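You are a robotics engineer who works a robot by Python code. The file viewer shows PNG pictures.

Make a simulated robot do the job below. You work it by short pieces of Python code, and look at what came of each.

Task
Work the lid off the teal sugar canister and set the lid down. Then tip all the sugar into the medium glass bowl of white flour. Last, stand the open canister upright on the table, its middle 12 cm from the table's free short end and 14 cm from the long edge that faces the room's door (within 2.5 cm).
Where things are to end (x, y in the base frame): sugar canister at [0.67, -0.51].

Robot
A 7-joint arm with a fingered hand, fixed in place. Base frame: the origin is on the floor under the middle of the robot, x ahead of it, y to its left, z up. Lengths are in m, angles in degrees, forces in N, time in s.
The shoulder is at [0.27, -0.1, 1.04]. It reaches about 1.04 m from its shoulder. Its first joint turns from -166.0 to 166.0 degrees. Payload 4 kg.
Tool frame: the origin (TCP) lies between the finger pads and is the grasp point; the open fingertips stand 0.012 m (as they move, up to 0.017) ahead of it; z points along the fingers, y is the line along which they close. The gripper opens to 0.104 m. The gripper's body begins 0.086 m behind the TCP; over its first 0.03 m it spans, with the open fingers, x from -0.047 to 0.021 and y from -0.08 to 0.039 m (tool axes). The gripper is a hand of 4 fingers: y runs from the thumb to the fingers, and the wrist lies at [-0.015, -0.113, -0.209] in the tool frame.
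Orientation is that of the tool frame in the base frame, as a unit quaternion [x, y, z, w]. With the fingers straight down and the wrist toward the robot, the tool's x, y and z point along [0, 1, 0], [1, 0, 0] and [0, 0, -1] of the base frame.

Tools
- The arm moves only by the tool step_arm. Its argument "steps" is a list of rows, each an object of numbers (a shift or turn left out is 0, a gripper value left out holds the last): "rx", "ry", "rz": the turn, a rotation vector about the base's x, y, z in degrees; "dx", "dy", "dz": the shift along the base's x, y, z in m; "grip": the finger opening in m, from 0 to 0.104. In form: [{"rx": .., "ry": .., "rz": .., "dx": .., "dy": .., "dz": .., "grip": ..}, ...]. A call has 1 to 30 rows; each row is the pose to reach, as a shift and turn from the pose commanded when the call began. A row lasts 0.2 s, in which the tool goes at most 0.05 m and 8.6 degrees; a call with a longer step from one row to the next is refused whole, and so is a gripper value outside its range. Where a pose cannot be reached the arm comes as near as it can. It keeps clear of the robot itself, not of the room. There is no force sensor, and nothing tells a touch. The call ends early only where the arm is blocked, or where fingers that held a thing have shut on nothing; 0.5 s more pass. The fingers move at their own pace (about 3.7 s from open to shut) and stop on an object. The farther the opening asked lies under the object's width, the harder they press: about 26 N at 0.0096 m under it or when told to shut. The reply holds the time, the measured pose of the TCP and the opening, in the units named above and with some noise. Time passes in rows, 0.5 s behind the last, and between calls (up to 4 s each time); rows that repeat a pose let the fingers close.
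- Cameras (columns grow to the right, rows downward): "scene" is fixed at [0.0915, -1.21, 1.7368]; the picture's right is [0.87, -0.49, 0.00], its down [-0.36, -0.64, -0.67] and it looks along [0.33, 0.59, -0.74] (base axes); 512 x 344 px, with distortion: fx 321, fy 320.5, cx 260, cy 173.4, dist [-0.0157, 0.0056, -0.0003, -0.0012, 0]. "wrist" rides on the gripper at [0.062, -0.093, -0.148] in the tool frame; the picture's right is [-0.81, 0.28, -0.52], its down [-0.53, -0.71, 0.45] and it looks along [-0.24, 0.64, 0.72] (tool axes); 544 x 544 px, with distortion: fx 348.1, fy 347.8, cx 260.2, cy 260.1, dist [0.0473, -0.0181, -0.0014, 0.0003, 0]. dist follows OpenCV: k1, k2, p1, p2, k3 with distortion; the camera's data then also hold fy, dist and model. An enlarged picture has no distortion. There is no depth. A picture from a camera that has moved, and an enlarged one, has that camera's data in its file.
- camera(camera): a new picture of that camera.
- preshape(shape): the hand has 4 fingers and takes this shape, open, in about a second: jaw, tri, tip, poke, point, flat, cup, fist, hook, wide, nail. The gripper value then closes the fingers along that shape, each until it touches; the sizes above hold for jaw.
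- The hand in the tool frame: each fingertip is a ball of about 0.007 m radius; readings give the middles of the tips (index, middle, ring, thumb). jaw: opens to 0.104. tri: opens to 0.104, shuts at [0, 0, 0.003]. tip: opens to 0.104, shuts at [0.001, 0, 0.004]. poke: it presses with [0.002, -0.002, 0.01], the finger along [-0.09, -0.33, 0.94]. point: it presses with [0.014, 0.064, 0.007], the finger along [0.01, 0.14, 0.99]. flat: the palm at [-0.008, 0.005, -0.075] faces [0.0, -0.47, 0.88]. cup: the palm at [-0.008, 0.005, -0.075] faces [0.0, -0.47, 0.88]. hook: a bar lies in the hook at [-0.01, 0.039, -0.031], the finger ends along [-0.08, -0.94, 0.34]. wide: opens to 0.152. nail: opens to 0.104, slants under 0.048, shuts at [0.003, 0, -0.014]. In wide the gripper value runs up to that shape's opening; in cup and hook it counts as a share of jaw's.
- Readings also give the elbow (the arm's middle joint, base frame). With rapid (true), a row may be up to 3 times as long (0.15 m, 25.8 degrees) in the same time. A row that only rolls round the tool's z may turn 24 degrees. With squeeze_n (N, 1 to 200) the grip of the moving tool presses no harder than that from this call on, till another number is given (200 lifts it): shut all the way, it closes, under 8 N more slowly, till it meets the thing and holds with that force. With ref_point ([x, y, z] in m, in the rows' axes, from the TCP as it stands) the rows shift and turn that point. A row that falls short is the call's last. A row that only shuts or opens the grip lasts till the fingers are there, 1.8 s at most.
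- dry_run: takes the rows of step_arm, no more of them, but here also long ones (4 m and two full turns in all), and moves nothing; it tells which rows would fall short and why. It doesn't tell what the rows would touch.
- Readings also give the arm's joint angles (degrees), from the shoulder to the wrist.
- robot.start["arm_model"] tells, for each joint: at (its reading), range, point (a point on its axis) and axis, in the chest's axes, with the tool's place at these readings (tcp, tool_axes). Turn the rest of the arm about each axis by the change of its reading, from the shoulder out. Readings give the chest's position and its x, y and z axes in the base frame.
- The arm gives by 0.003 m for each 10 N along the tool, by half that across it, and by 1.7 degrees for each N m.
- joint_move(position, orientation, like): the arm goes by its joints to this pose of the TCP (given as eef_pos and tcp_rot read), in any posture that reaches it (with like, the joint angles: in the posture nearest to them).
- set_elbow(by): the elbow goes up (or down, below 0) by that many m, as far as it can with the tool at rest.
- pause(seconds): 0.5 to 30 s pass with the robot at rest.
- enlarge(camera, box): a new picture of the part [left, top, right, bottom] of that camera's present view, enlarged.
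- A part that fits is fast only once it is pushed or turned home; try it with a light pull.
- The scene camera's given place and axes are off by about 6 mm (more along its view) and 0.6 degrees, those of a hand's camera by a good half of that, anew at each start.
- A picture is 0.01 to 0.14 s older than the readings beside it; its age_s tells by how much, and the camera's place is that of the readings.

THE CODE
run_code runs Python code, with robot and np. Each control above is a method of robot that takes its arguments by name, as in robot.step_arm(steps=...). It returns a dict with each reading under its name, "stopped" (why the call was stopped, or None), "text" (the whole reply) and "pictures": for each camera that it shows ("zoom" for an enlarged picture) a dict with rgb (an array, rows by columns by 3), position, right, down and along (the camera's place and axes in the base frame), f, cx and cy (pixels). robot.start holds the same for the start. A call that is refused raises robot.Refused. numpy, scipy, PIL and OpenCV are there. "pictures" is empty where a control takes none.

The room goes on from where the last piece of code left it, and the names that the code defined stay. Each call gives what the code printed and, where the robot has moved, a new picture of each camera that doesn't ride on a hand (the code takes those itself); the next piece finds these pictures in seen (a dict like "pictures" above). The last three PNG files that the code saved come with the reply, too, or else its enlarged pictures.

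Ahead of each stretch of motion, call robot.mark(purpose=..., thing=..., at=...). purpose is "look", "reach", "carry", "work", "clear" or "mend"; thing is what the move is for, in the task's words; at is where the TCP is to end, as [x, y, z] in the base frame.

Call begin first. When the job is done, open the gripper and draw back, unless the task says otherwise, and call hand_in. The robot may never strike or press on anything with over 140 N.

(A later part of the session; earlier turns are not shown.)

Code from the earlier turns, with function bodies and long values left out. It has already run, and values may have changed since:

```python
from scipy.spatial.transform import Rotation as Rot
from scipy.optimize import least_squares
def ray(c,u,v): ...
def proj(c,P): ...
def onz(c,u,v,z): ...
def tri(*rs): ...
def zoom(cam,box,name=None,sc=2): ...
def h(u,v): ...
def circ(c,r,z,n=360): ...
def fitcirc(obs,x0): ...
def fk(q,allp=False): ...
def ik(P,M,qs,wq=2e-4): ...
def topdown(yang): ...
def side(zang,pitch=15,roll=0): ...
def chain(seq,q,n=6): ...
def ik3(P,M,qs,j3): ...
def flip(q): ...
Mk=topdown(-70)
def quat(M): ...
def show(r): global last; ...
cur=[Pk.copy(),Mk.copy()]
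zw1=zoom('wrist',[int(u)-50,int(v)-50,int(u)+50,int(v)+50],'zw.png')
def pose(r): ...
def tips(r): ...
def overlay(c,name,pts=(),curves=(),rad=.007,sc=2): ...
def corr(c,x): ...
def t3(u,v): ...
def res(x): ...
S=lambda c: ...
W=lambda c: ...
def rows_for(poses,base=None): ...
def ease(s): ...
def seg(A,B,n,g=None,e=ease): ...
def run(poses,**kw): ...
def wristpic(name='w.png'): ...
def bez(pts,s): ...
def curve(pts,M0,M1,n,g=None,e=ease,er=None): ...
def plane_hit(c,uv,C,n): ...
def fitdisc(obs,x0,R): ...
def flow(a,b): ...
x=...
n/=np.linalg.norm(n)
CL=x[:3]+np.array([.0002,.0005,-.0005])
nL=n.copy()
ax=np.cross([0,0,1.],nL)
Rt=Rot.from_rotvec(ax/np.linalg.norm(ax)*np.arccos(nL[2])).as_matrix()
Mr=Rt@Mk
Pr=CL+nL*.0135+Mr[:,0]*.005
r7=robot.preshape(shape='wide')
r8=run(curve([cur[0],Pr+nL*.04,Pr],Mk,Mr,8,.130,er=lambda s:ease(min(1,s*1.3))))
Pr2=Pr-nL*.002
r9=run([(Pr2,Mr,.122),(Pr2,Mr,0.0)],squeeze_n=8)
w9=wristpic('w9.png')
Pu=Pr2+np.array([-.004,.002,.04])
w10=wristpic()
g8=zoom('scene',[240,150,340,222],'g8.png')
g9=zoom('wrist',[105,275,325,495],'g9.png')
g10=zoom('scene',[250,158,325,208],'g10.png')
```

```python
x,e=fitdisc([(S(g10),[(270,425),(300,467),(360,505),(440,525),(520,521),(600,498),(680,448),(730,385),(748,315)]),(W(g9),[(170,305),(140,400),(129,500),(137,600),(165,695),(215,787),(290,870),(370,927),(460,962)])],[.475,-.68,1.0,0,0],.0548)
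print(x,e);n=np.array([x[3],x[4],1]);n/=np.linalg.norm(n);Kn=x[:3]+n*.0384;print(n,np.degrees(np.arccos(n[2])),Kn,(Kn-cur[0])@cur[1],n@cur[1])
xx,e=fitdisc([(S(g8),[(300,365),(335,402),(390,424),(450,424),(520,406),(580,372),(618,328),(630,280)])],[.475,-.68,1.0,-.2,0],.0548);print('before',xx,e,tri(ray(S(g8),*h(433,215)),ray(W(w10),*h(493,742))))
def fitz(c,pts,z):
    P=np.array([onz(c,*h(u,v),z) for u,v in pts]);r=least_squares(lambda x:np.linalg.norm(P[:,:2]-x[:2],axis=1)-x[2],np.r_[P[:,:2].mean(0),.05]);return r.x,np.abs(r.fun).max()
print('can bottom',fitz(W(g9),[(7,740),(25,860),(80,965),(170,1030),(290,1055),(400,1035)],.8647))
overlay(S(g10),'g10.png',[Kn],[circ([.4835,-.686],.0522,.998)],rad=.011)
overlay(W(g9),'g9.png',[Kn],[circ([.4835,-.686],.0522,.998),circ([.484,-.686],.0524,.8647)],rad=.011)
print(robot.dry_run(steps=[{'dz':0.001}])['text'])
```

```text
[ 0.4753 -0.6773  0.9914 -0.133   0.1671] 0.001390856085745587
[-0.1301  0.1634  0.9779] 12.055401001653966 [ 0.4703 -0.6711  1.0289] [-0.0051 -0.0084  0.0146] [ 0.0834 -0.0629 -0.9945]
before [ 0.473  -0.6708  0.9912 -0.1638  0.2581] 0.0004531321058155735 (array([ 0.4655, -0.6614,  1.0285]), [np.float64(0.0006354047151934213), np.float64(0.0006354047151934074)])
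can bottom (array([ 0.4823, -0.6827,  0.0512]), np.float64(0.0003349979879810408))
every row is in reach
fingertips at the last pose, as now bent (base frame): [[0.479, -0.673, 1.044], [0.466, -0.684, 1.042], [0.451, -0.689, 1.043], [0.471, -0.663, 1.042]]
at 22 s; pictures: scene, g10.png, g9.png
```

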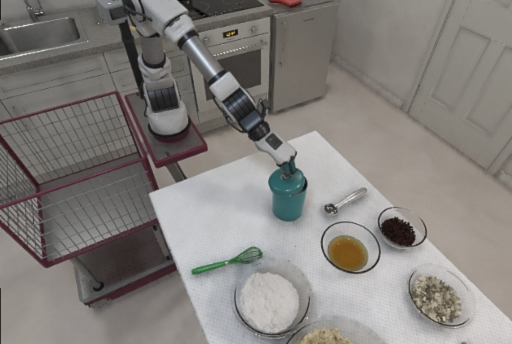

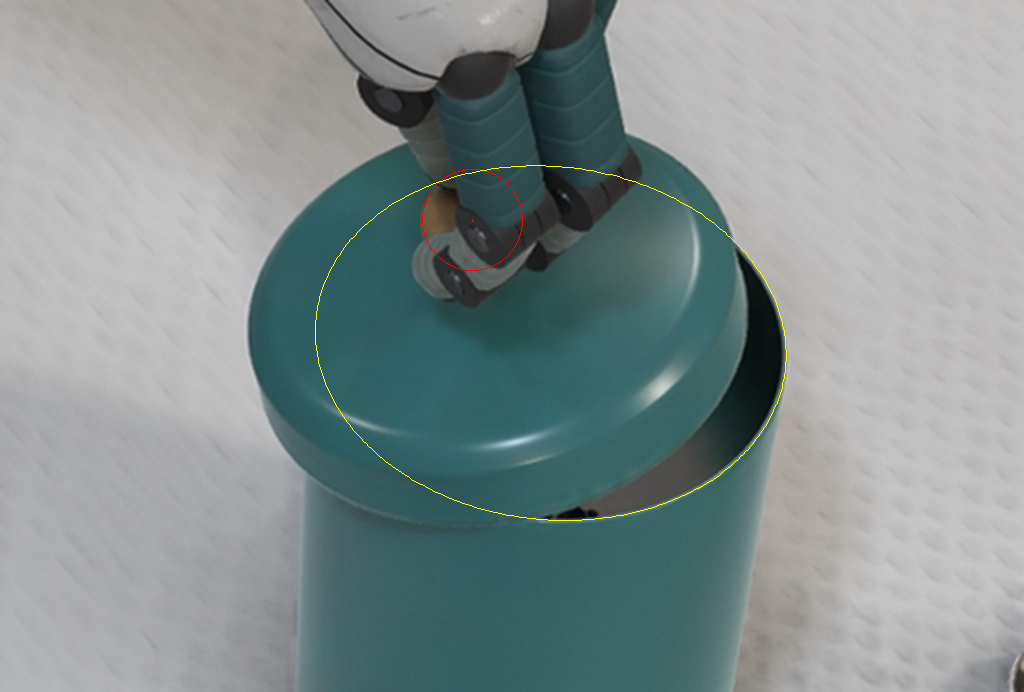

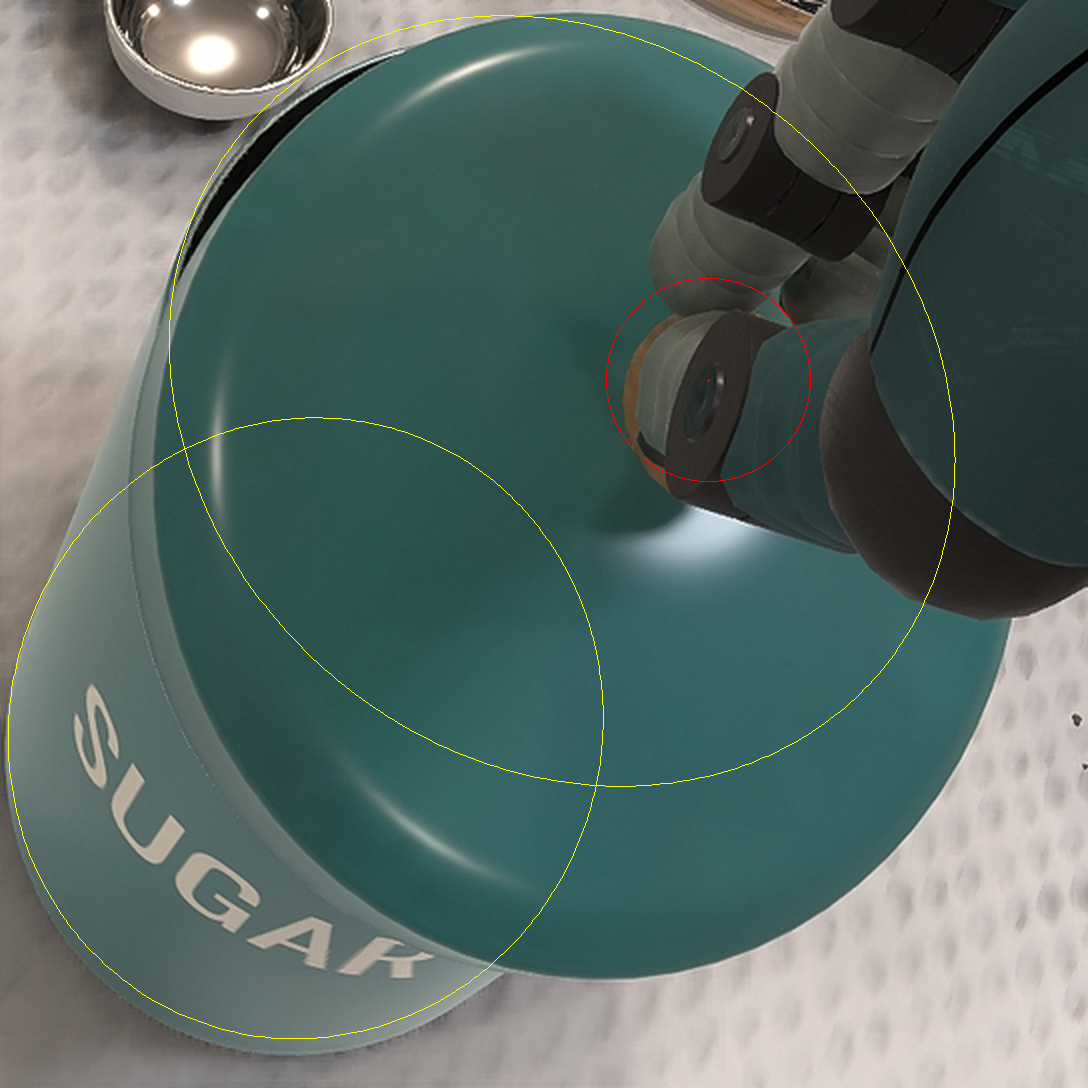

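```python
def align(n,M):
    ax=np.cross(-M[:,2],n);return Rot.from_rotvec(ax/np.linalg.norm(ax)*np.arcsin(np.linalg.norm(ax))).as_matrix()@M
M2=align(n,cur[1]);Kn=np.array([.4700,-.6718,1.0285])
robot.mark(purpose='mend',thing='lid of the sugar canister',at=Kn.tolist())
A=(cur[0]+n*.004,cur[1]);B=(Kn+n*.022+M2[:,0]*.002,M2)
r11=run([(A[0],A[1],.044)]+seg(A,B,7,.044),squeeze_n=14)
g11=zoom('wrist',[105,255,325,475],'g9.png')
g12=zoom('scene',[250,158,325,208],'g10.png')
```

```text
{'stopped': None, 'time_s': 24.0, 'eef_pos': [0.4691, -0.667, 1.0509], 'tcp_rot': [0.98, 0.17, 0.05, 0.094], 'width': 0.0428, 'shape': 'wide', 'fingertips': [[0.006, 0.0294, 0.004], [-0.0115, 0.0293, 0.004], [-0.0266, 0.0302, 0.0004], [-0.0004, -0.0297, 0.0031]], 'joint angles': [94.9, 13.8, 23.3, 117.2, 23.6, 1.8, -26.2]}
at 24 s; pictures: scene, g9.png, g10.png
```

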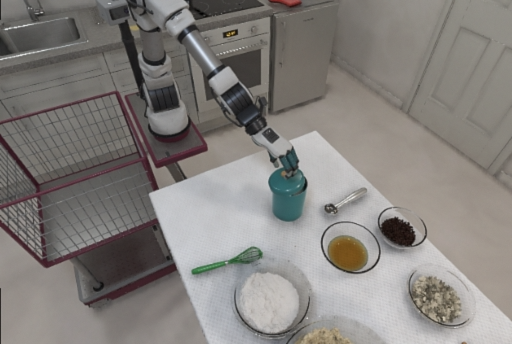

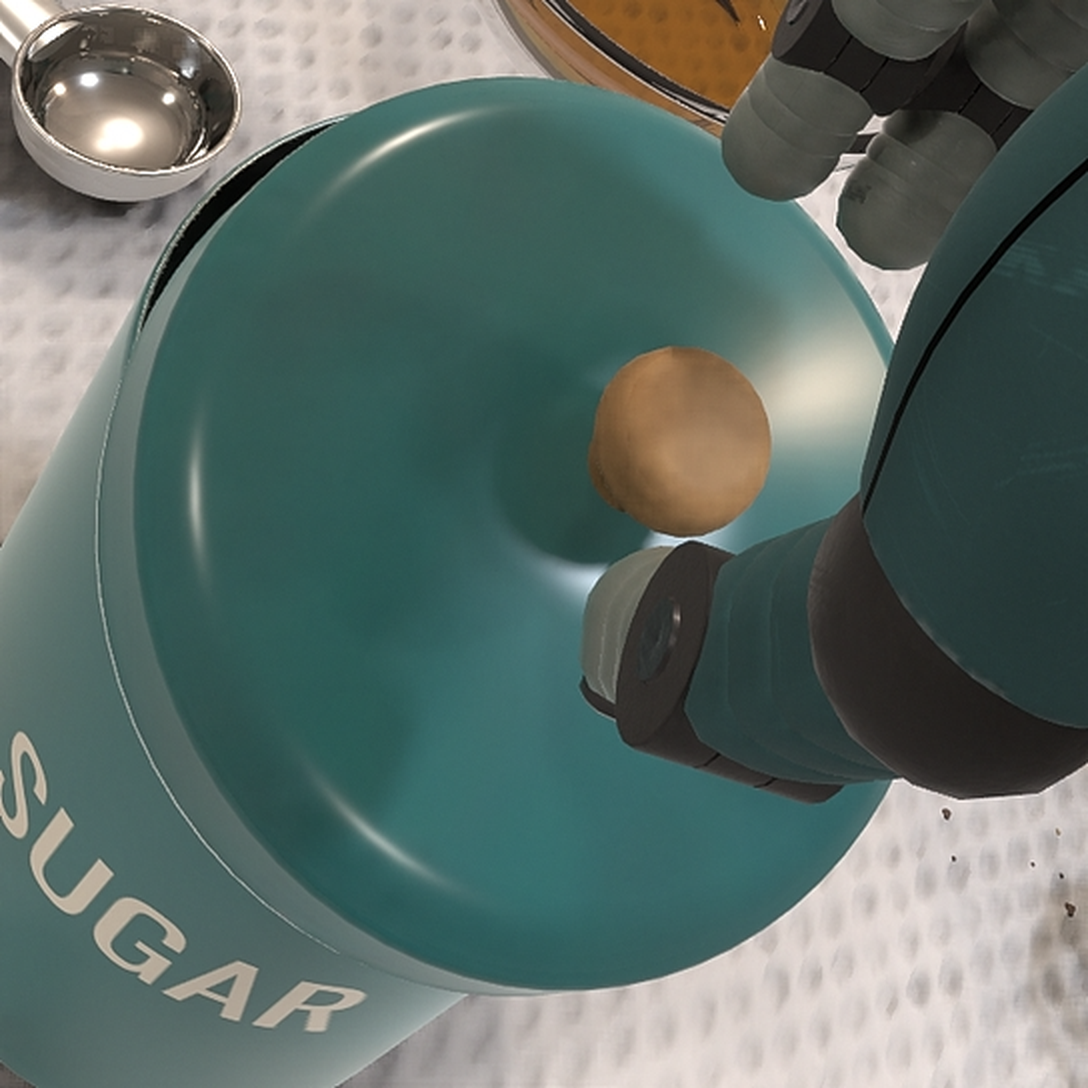

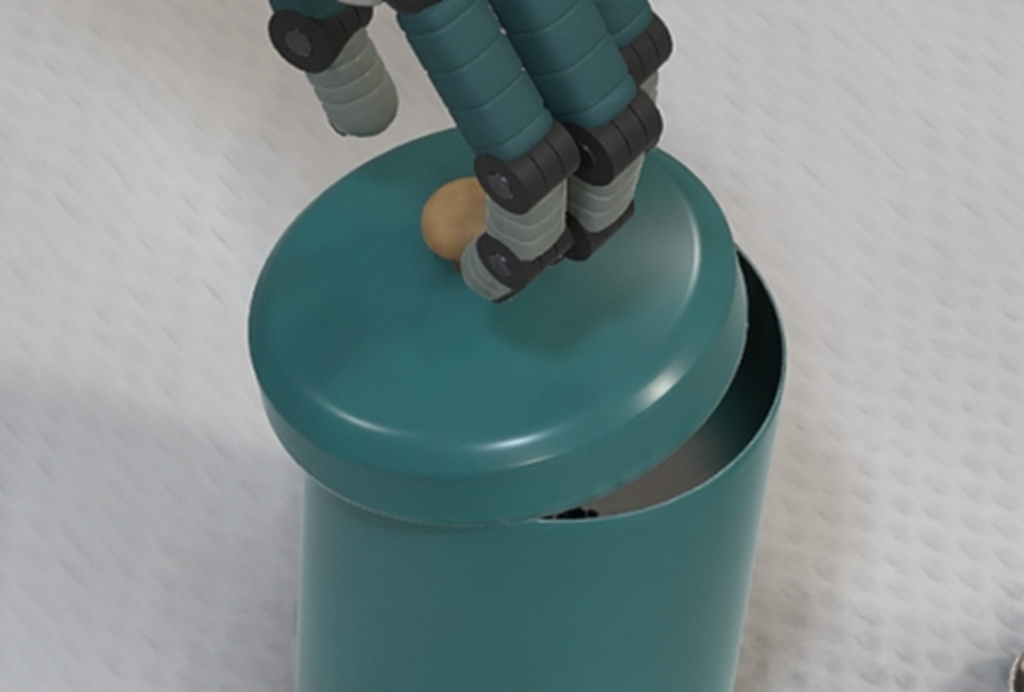

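```python
Pm,Mm=pose(r11)
K,e=tri(ray(W(g11),*h(683,441)),ray(S(g12),*h(469,220)));print(K,e,'tool',(K-Pm)@Mm,'vs cmd',(K-cur[0])@cur[1])
wl=[(215,225),(165,295),(125,370),(102,460),(98,560),(110,660),(145,755),(200,840),(270,907),(340,955),(430,987)]
sl=[(270,425),(300,467),(360,505),(440,525),(520,521),(600,498),(680,448),(730,385),(748,315)]
for obs in ([(W(g11),wl)],[(S(g12),sl)],[(W(g11),wl),(S(g12),sl)]):
    x,e=fitdisc(obs,[.475,-.68,.99,-.13,.16],.0548);n=np.array([x[3],x[4],1]);n/=np.linalg.norm(n)
    print(x,round(e,4),'knob in tool',(x[:3]+n*.0384-Pm)@Mm,n@Mm)
# size check
def ang(c,a,b):return np.arccos(ray(c,*h(*a))[1]@ray(c,*h(*b))[1])
D1=np.linalg.norm(W(zw1)['position']-[.4841,-.6852,1.0221]);dia=ang(zw1,(545,469),(535,875))*D1
D2=dia/ang(g11,(678,346),(688,536));o,d=ray(W(g11),*h(683,441));print(dia,(o+d*D2-Pm)@Mm)
print('thumb in scene',(proj(S(g12),tips(r11)[[3,2]])+.5)*2)
```

```text
[ 0.4682 -0.6715  1.0302] [np.float64(0.0007786964655655759), np.float64(0.0007786964655654539)] tool [-0.0037 -0.0003  0.0209] vs cmd [-0.0034 -0.0005  0.0201]
[ 0.4728 -0.6763  1.0015 -0.1156  0.3527] 0.0002 knob in tool [-0.0002 -0.006   0.0125] [ 0.0735 -0.1522 -0.9856]
[ 0.4719 -0.6829  1.0019 -0.18    0.1476] 0.0001 knob in tool [-0.008   0.006   0.0126] [-0.0508  0.0062 -0.9987]
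[ 0.4745 -0.679   0.9932 -0.1351  0.1817] 0.0011 knob in tool [-0.0028  0.0008  0.0207] [ 0.0016 -0.0104 -0.9999]
0.02106074938332522 [-0.0049 -0.      0.0224]
thumb in scene [[360.1074 107.4966]
 [497.0332 266.7389]]
at 24 s; pictures: none, as the robot has not moved
```

```python
Pg2=cur[0]+M2@np.array([-.0018,-.0002,.0228])
robot.mark(purpose='mend',thing='lid of the sugar canister',at=Pg2.tolist())
r12=run(seg(cur,(Pg2,M2),5,.032)+[(Pg2,M2,.0125)],squeeze_n=14)
g13=zoom('wrist',[200,270,320,390],'g9.png')
g14=zoom('scene',[250,158,325,208],'g10.png');w12=wristpic()
```

```text
{'stopped': None, 'time_s': 26.1, 'eef_pos': [0.4698, -0.6721, 1.0277], 'tcp_rot': [0.98, 0.17, 0.05, 0.093], 'width': 0.0227, 'shape': 'wide', 'fingertips': [[0.0059, 0.0168, 0.0035], [-0.0107, 0.0162, 0.0035], [-0.0268, 0.0142, 0.0004], [-0.0006, -0.0125, 0.0011]], 'joint angles': [96.5, 16.6, 25.6, 117.9, 22.9, -1.5, -26.6]}
at 26 s; pictures: scene, g9.png, g10.png, w.png
```

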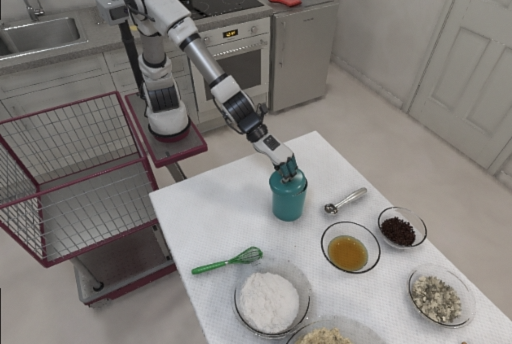

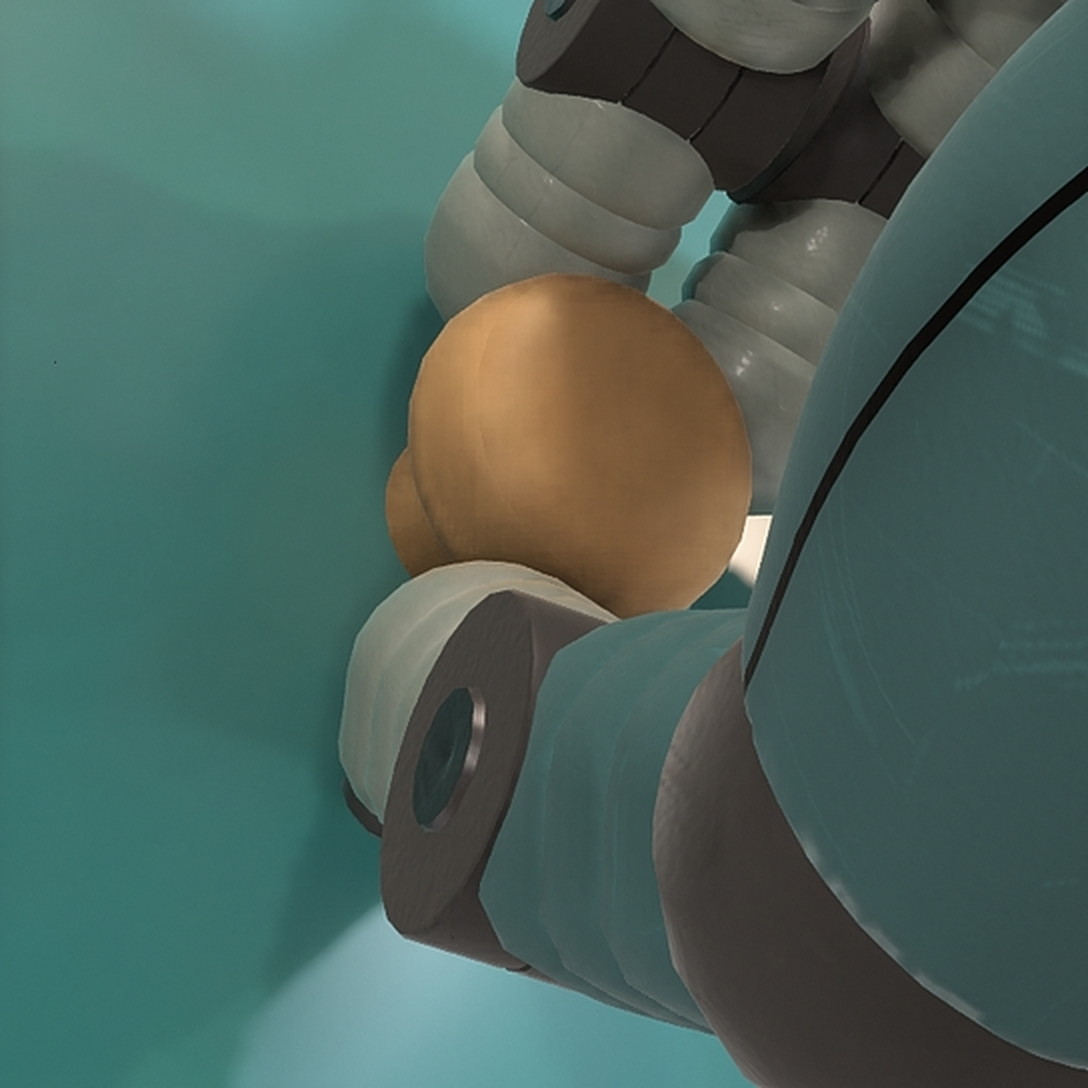

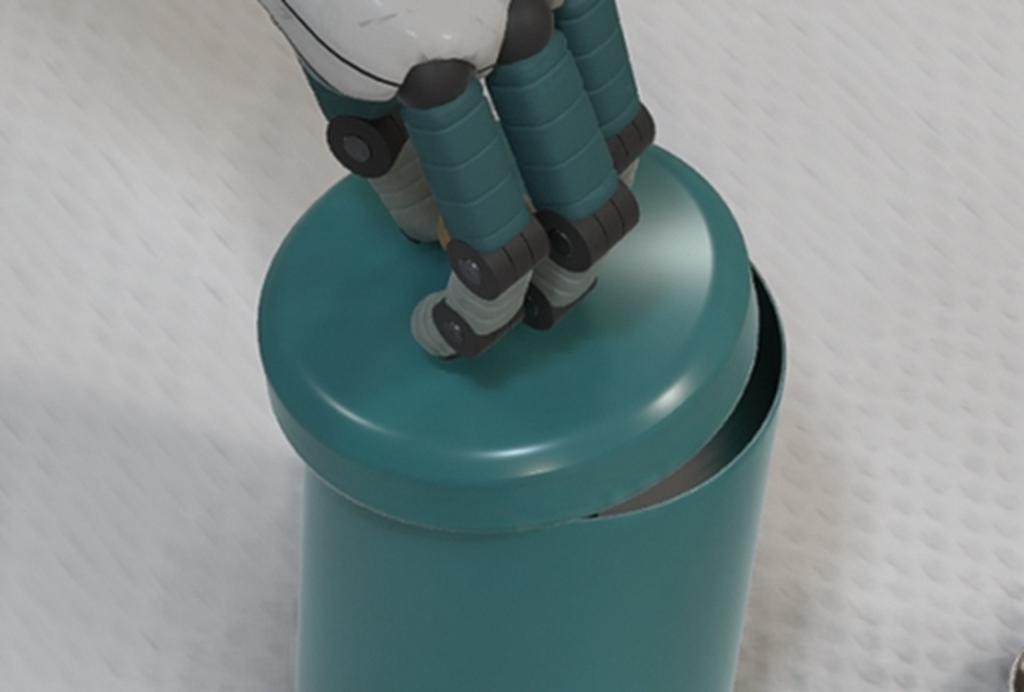

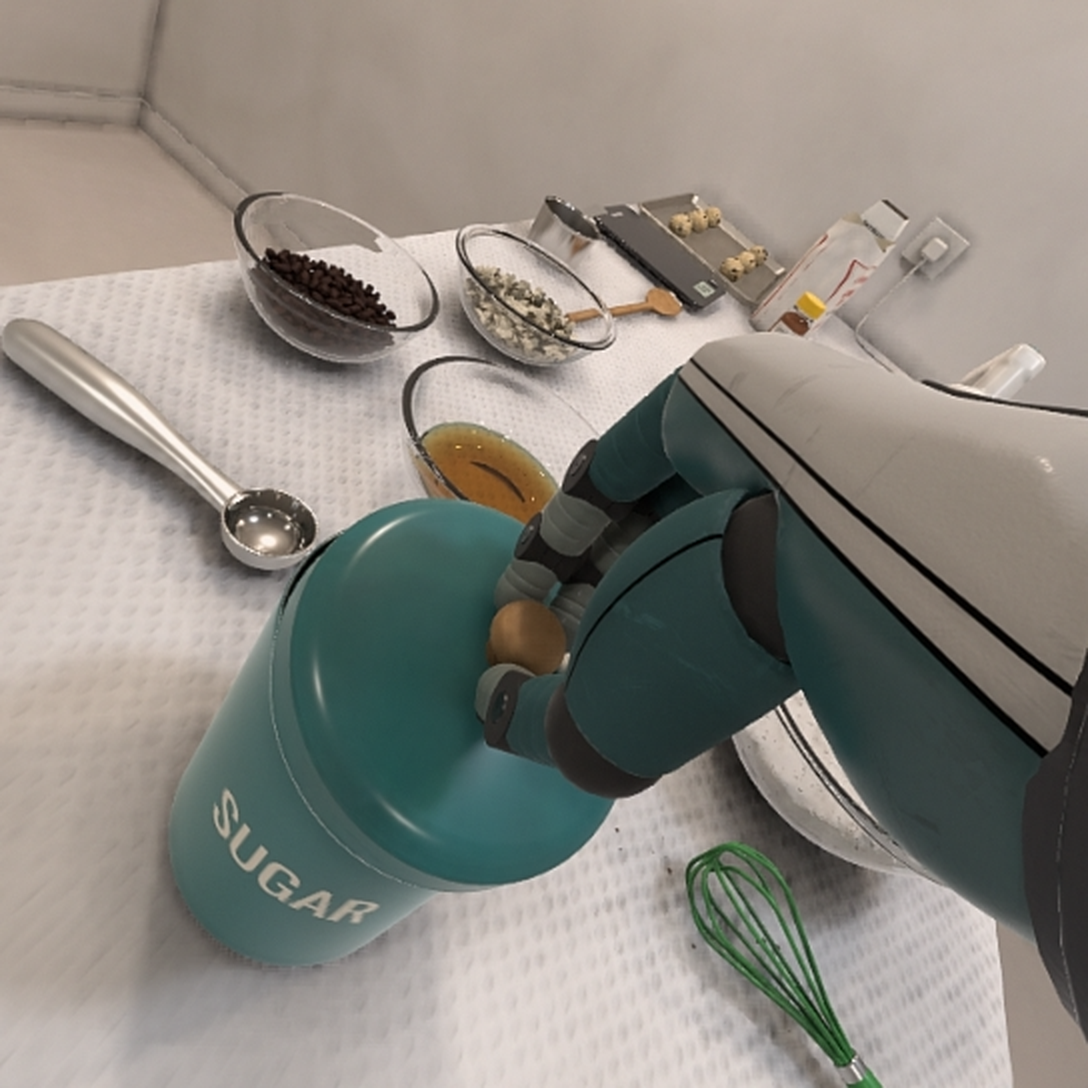

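```python
Pu=Pg2-M2[:,2]*.016
robot.mark(purpose='work',thing='lid of the sugar canister',at=Pu.tolist())
r13=run(seg(cur,(Pu,M2),4))
g15=zoom('wrist',[200,270,320,390],'g9.png')
g16=zoom('scene',[245,155,340,222],'g10.png');w13=wristpic()
```

```text
{'stopped': None, 'time_s': 27.4, 'eef_pos': [0.4674, -0.6704, 1.0425], 'tcp_rot': [0.98, 0.17, 0.05, 0.093], 'width': 0.0172, 'shape': 'wide', 'fingertips': [[0.0051, 0.0153, 0.005], [-0.011, 0.0135, 0.0034], [-0.0268, 0.0115, -0.0001], [0.0005, -0.0134, 0.0014]], 'joint angles': [96.1, 14.8, 24.6, 117.4, 23.1, 0.7, -26.3]}
at 27 s; pictures: scene, g9.png, g10.png, w.png
```

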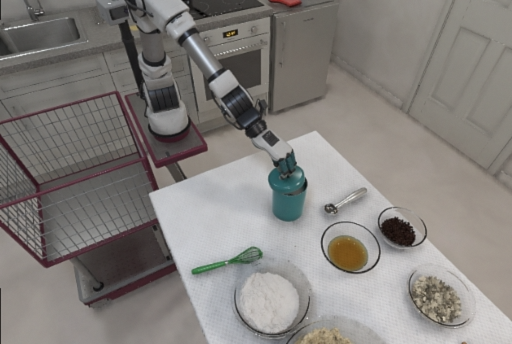

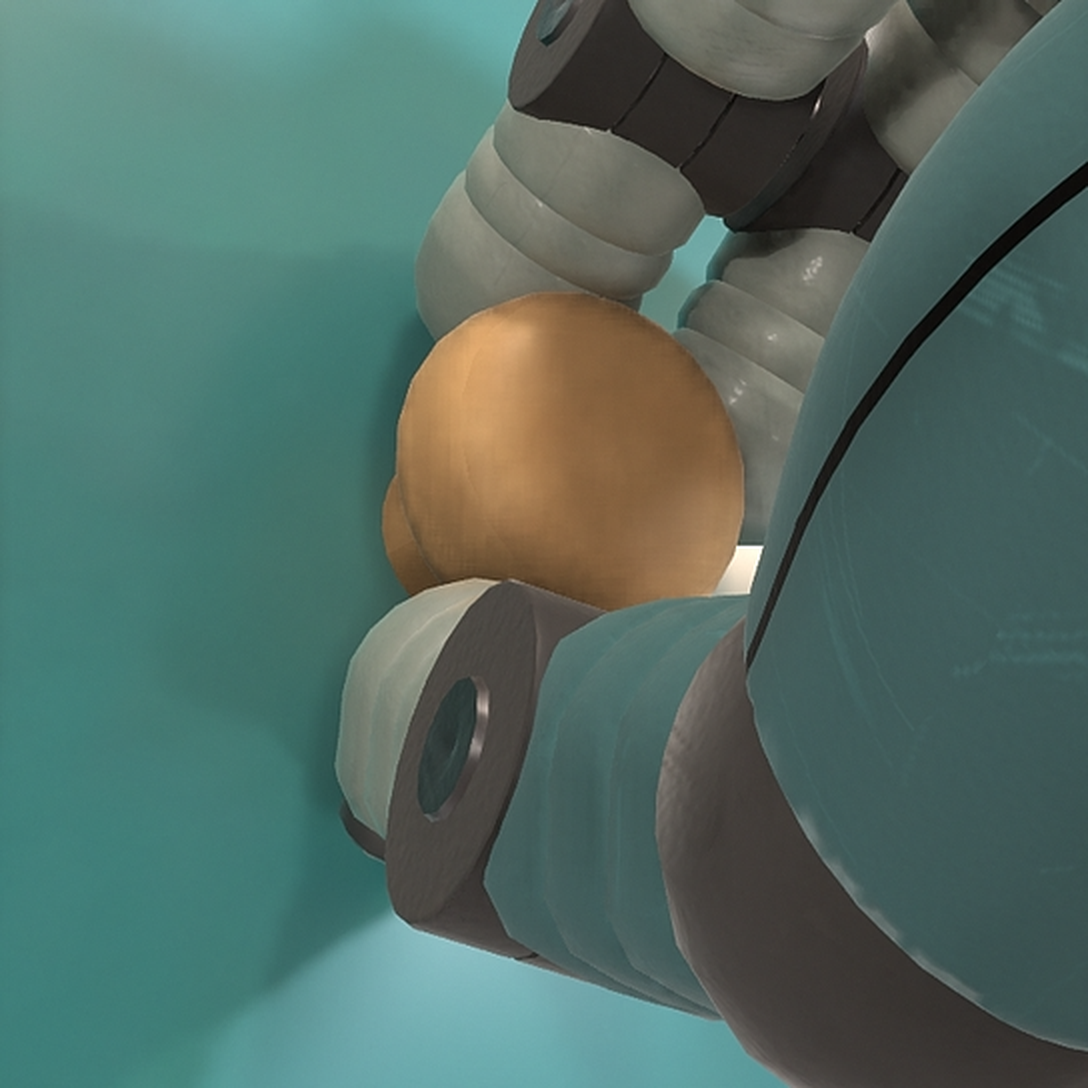

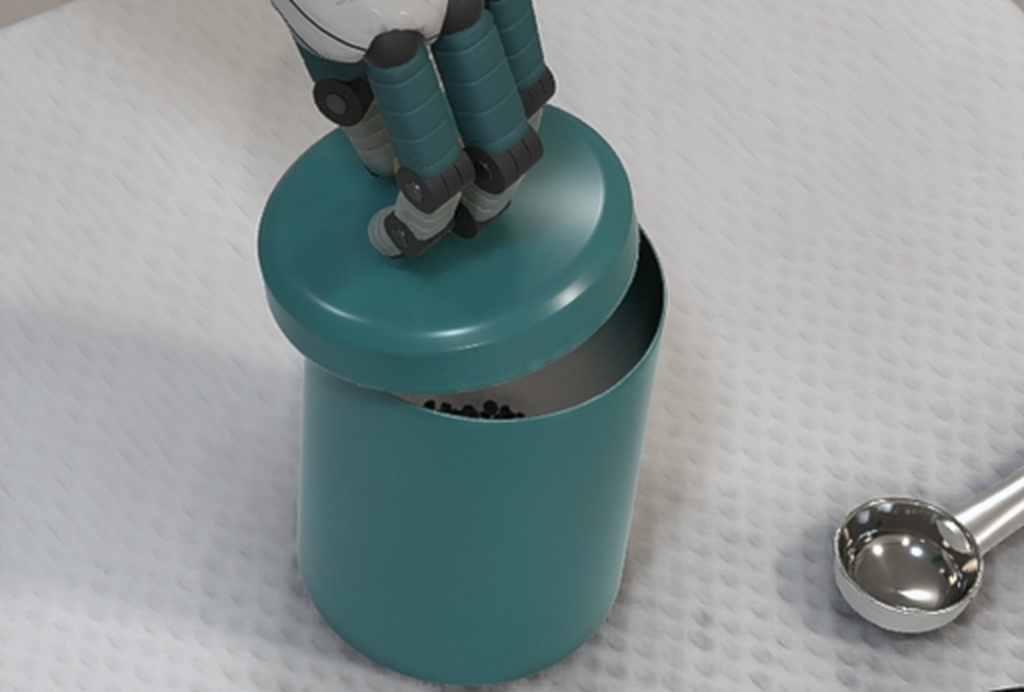

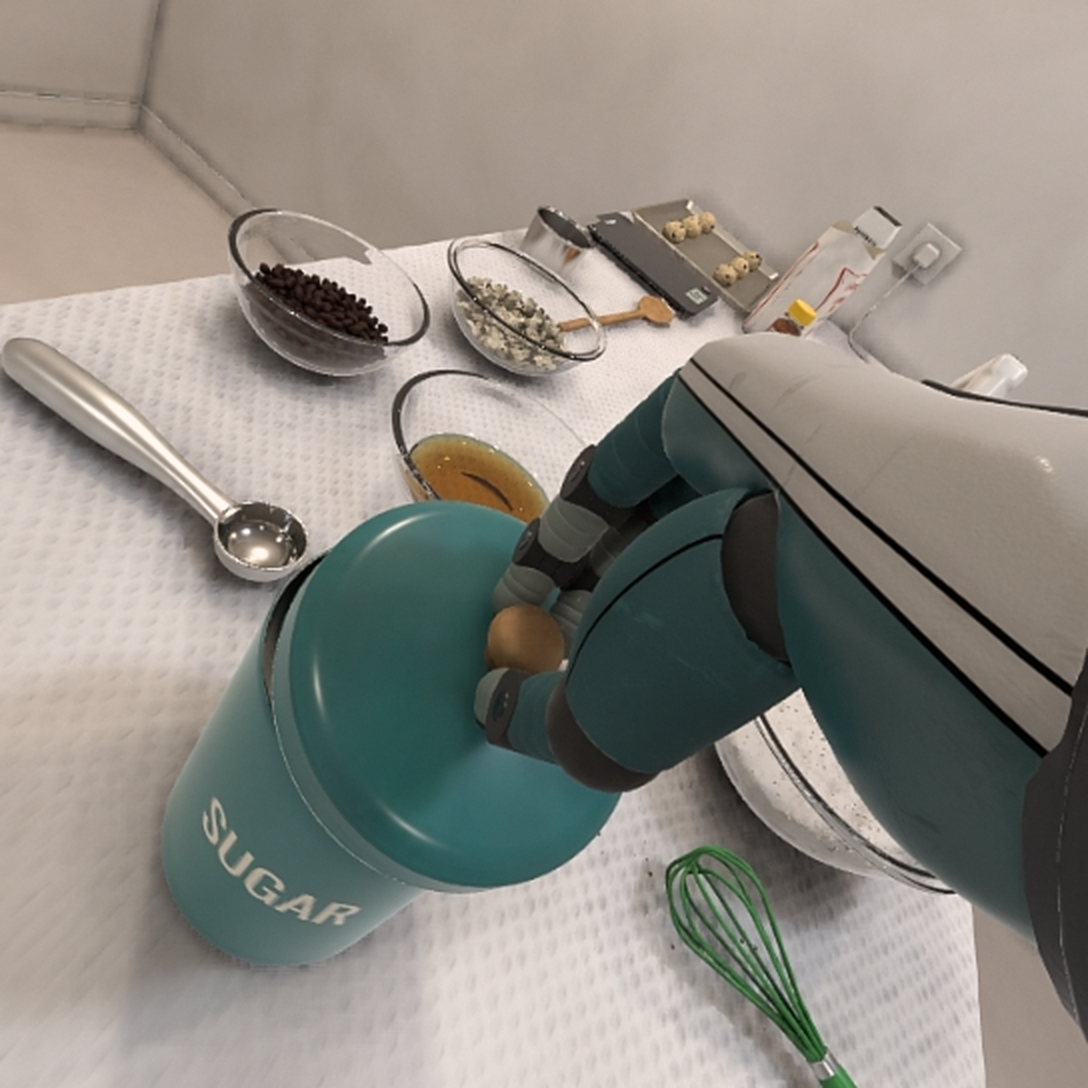

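```python
Pm,Mm=pose(r13)
x,e=fitdisc([(S(g16),[(272,318),(300,353),(350,382),(420,394),(490,386),(560,358),(610,315),(638,255)]),(W(w13),[(305,587),(283,630),(273,680),(281,740),(305,795),(345,845),(395,878),(450,892)])],[.472,-.677,1.007,-.1,.15],.0548)
n=np.array([x[3],x[4],1]);n/=np.linalg.norm(n);cl=(x[:3]-Pm)@Mm;nl=n@Mm;print(x,e,cl,nl)
ML=topdown(-88);PL=np.array([.26,-.615,.862+cl[2]+.001])
lidpath=curve([cur[0],cur[0]+[-.01,.008,.065],[.26,-.615,1.13],[.26,-.615,.97],PL],cur[1],ML,16)
for P,M,g in lidpath:
    c=P+M@cl;print(c.round(3),round(np.linalg.norm(c[:2]-[.4835,-.686]),3))
d=robot.dry_run(steps=rows_for(lidpath))['text'];print(d)
assert 'every row is in reach' in d and .033<cl[2]<.041
robot.mark(purpose='carry',thing='lid of the sugar canister',at=PL.tolist())
r14=run(lidpath)
g17=zoom('scene',[175,165,325,265],'g10.png');w14=wristpic();g18=zoom('scene',[260,165,322,207],'g18.png')
```

```text
[ 0.473  -0.6799  1.0082 -0.1264  0.185 ] 0.00044239164510222195 [-0.0003  0.0037  0.0358] [ 0.0109 -0.0125 -0.9999]
[ 0.473 -0.678  1.012] 0.013
[ 0.47  -0.676  1.02 ] 0.017
[ 0.461 -0.673  1.03 ] 0.026
[ 0.444 -0.668  1.041] 0.043
[ 0.42  -0.661  1.049] 0.068
[ 0.389 -0.653  1.051] 0.1
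[ 0.356 -0.645  1.045] 0.134
[ 0.325 -0.637  1.029] 0.166
[ 0.299 -0.63   1.006] 0.192
[ 0.281 -0.625  0.977] 0.212
[ 0.269 -0.622  0.946] 0.224
[ 0.263 -0.62   0.917] 0.23
[ 0.261 -0.619  0.893] 0.232
[ 0.26  -0.619  0.876] 0.233
[ 0.26  -0.619  0.866] 0.234
[ 0.26  -0.619  0.863] 0.234
every row is in reach
fingertips at the last pose, as now bent (base frame): [[0.265, -0.631, 0.895], [0.249, -0.629, 0.896], [0.233, -0.627, 0.899], [0.259, -0.602, 0.897]]
{'stopped': None, 'time_s': 31.1, 'eef_pos': [0.2592, -0.6158, 0.8981], 'tcp_rot': [1.0, 0.015, 0.0, 0.001], 'width': 0.015, 'shape': 'wide', 'fingertips': [[0.0058, 0.0148, 0.0046], [-0.011, 0.0135, 0.0034], [-0.0274, 0.0089, -0.0007], [-0.0002, -0.0153, 0.003]], 'joint angles': [129.1, 26.1, 40.7, 131.1, 49.6, -14.8, -61.4]}
at 31 s; pictures: scene, g10.png, w.png, g18.png
```

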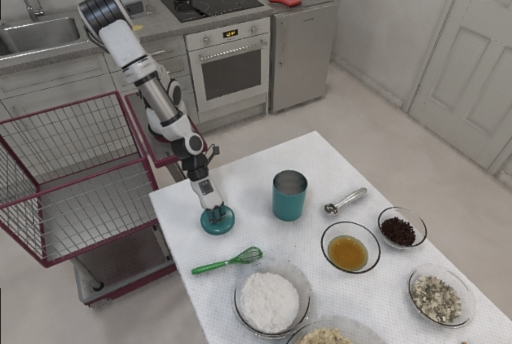

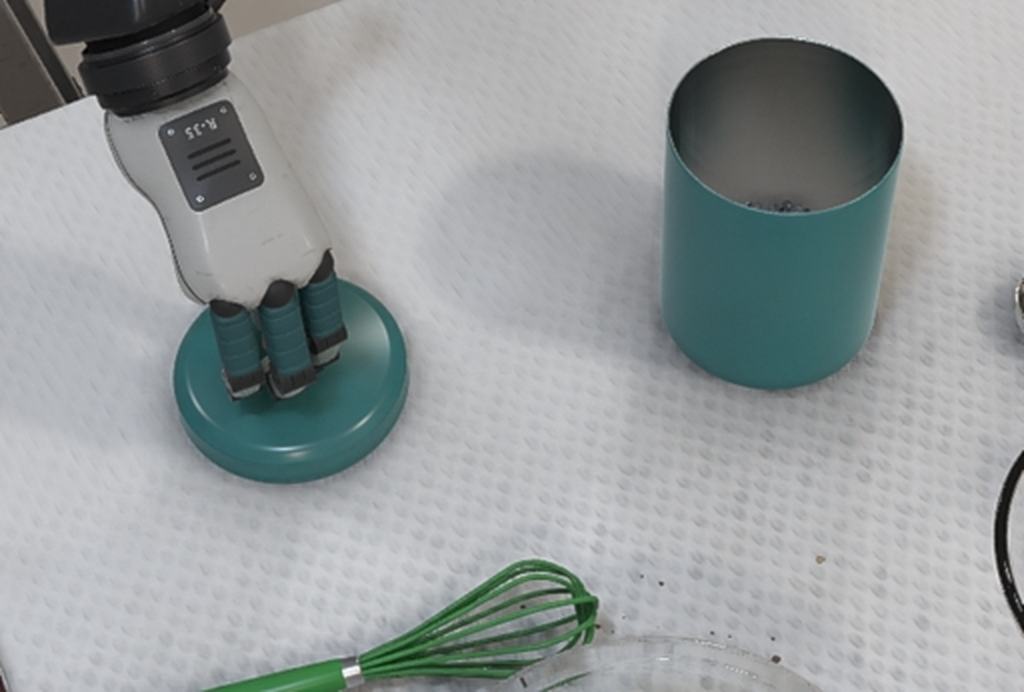

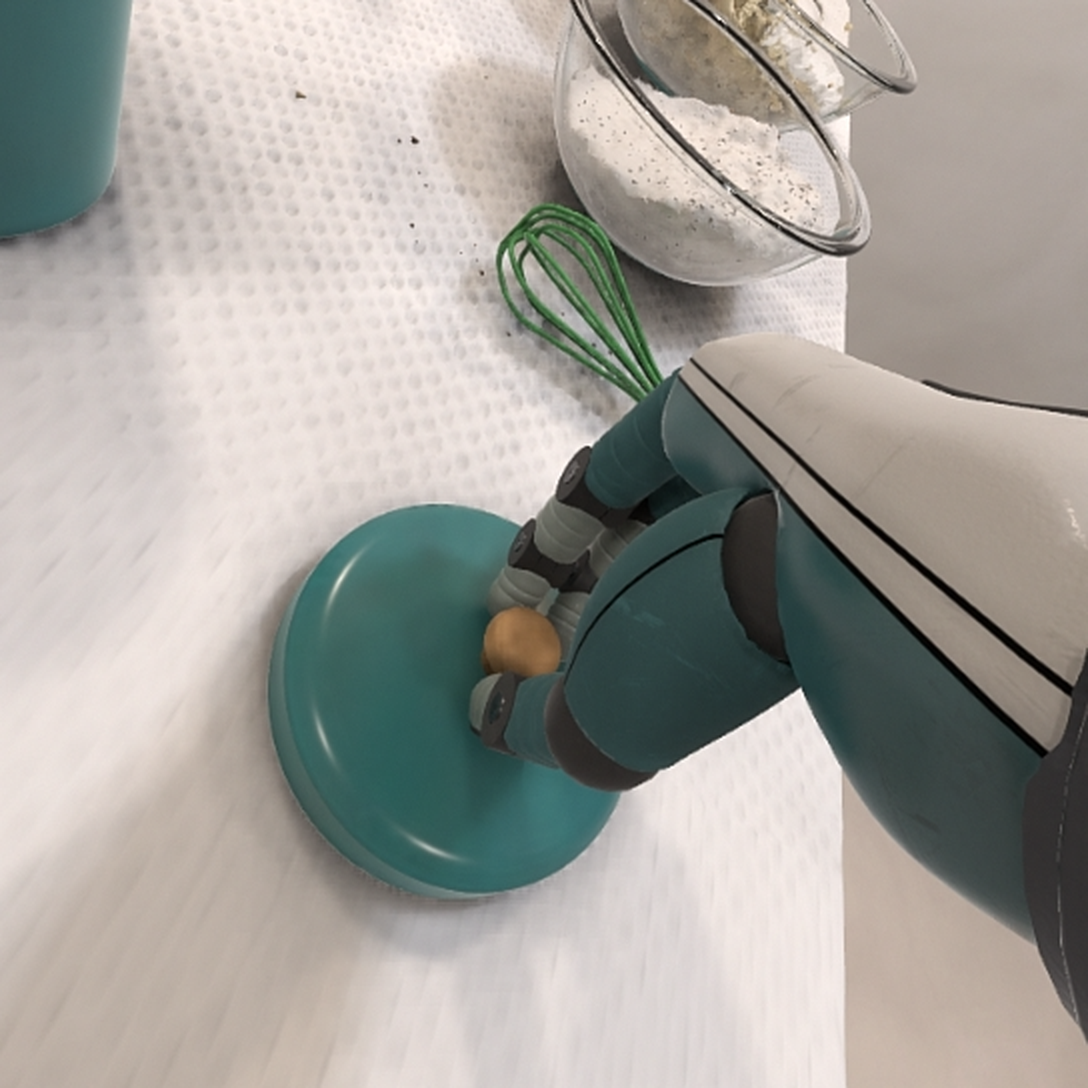

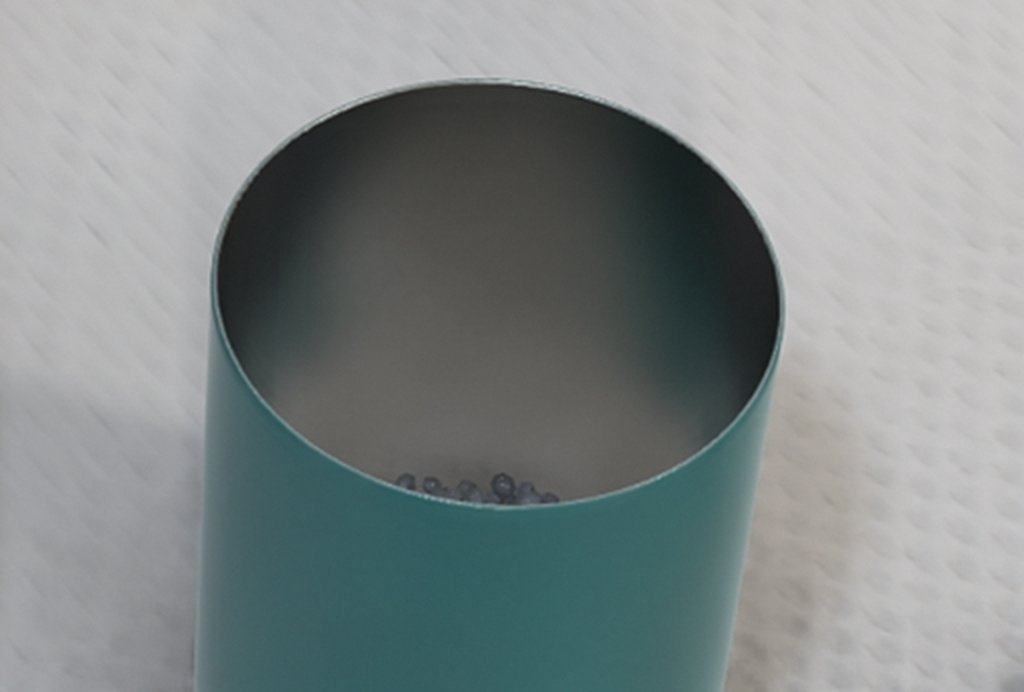

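```python
gb=zoom('wrist',[265,0,465,200],'gb.png')
gs=zoom('wrist',[135,20,275,160],'gs.png')
gc=zoom('scene',[225,225,405,344],'gc.png')
print(tri(ray(S(g17),*h(820,560)),ray(W(w14),*h(300,95))))
print(tri(ray(S(g17),*h(776,659)),ray(W(w14),*h(415,140))))
print(tri(ray(S(g17),*h(661,583)),ray(W(w14),*h(482,273))))
```

```text
(array([ 0.4282, -0.8171,  0.8623]), [np.float64(0.0007607217553562202), np.float64(0.0007607217553563264)])
(array([ 0.3849, -0.8484,  0.8626]), [np.float64(0.0009330833309028915), np.float64(0.0009330833309029434)])
(array([ 0.3409, -0.7952,  0.8688]), [np.float64(0.017442687870476297), np.float64(0.01744268787047631)])
at 31 s; pictures: gb.png, gs.png, gc.png
```

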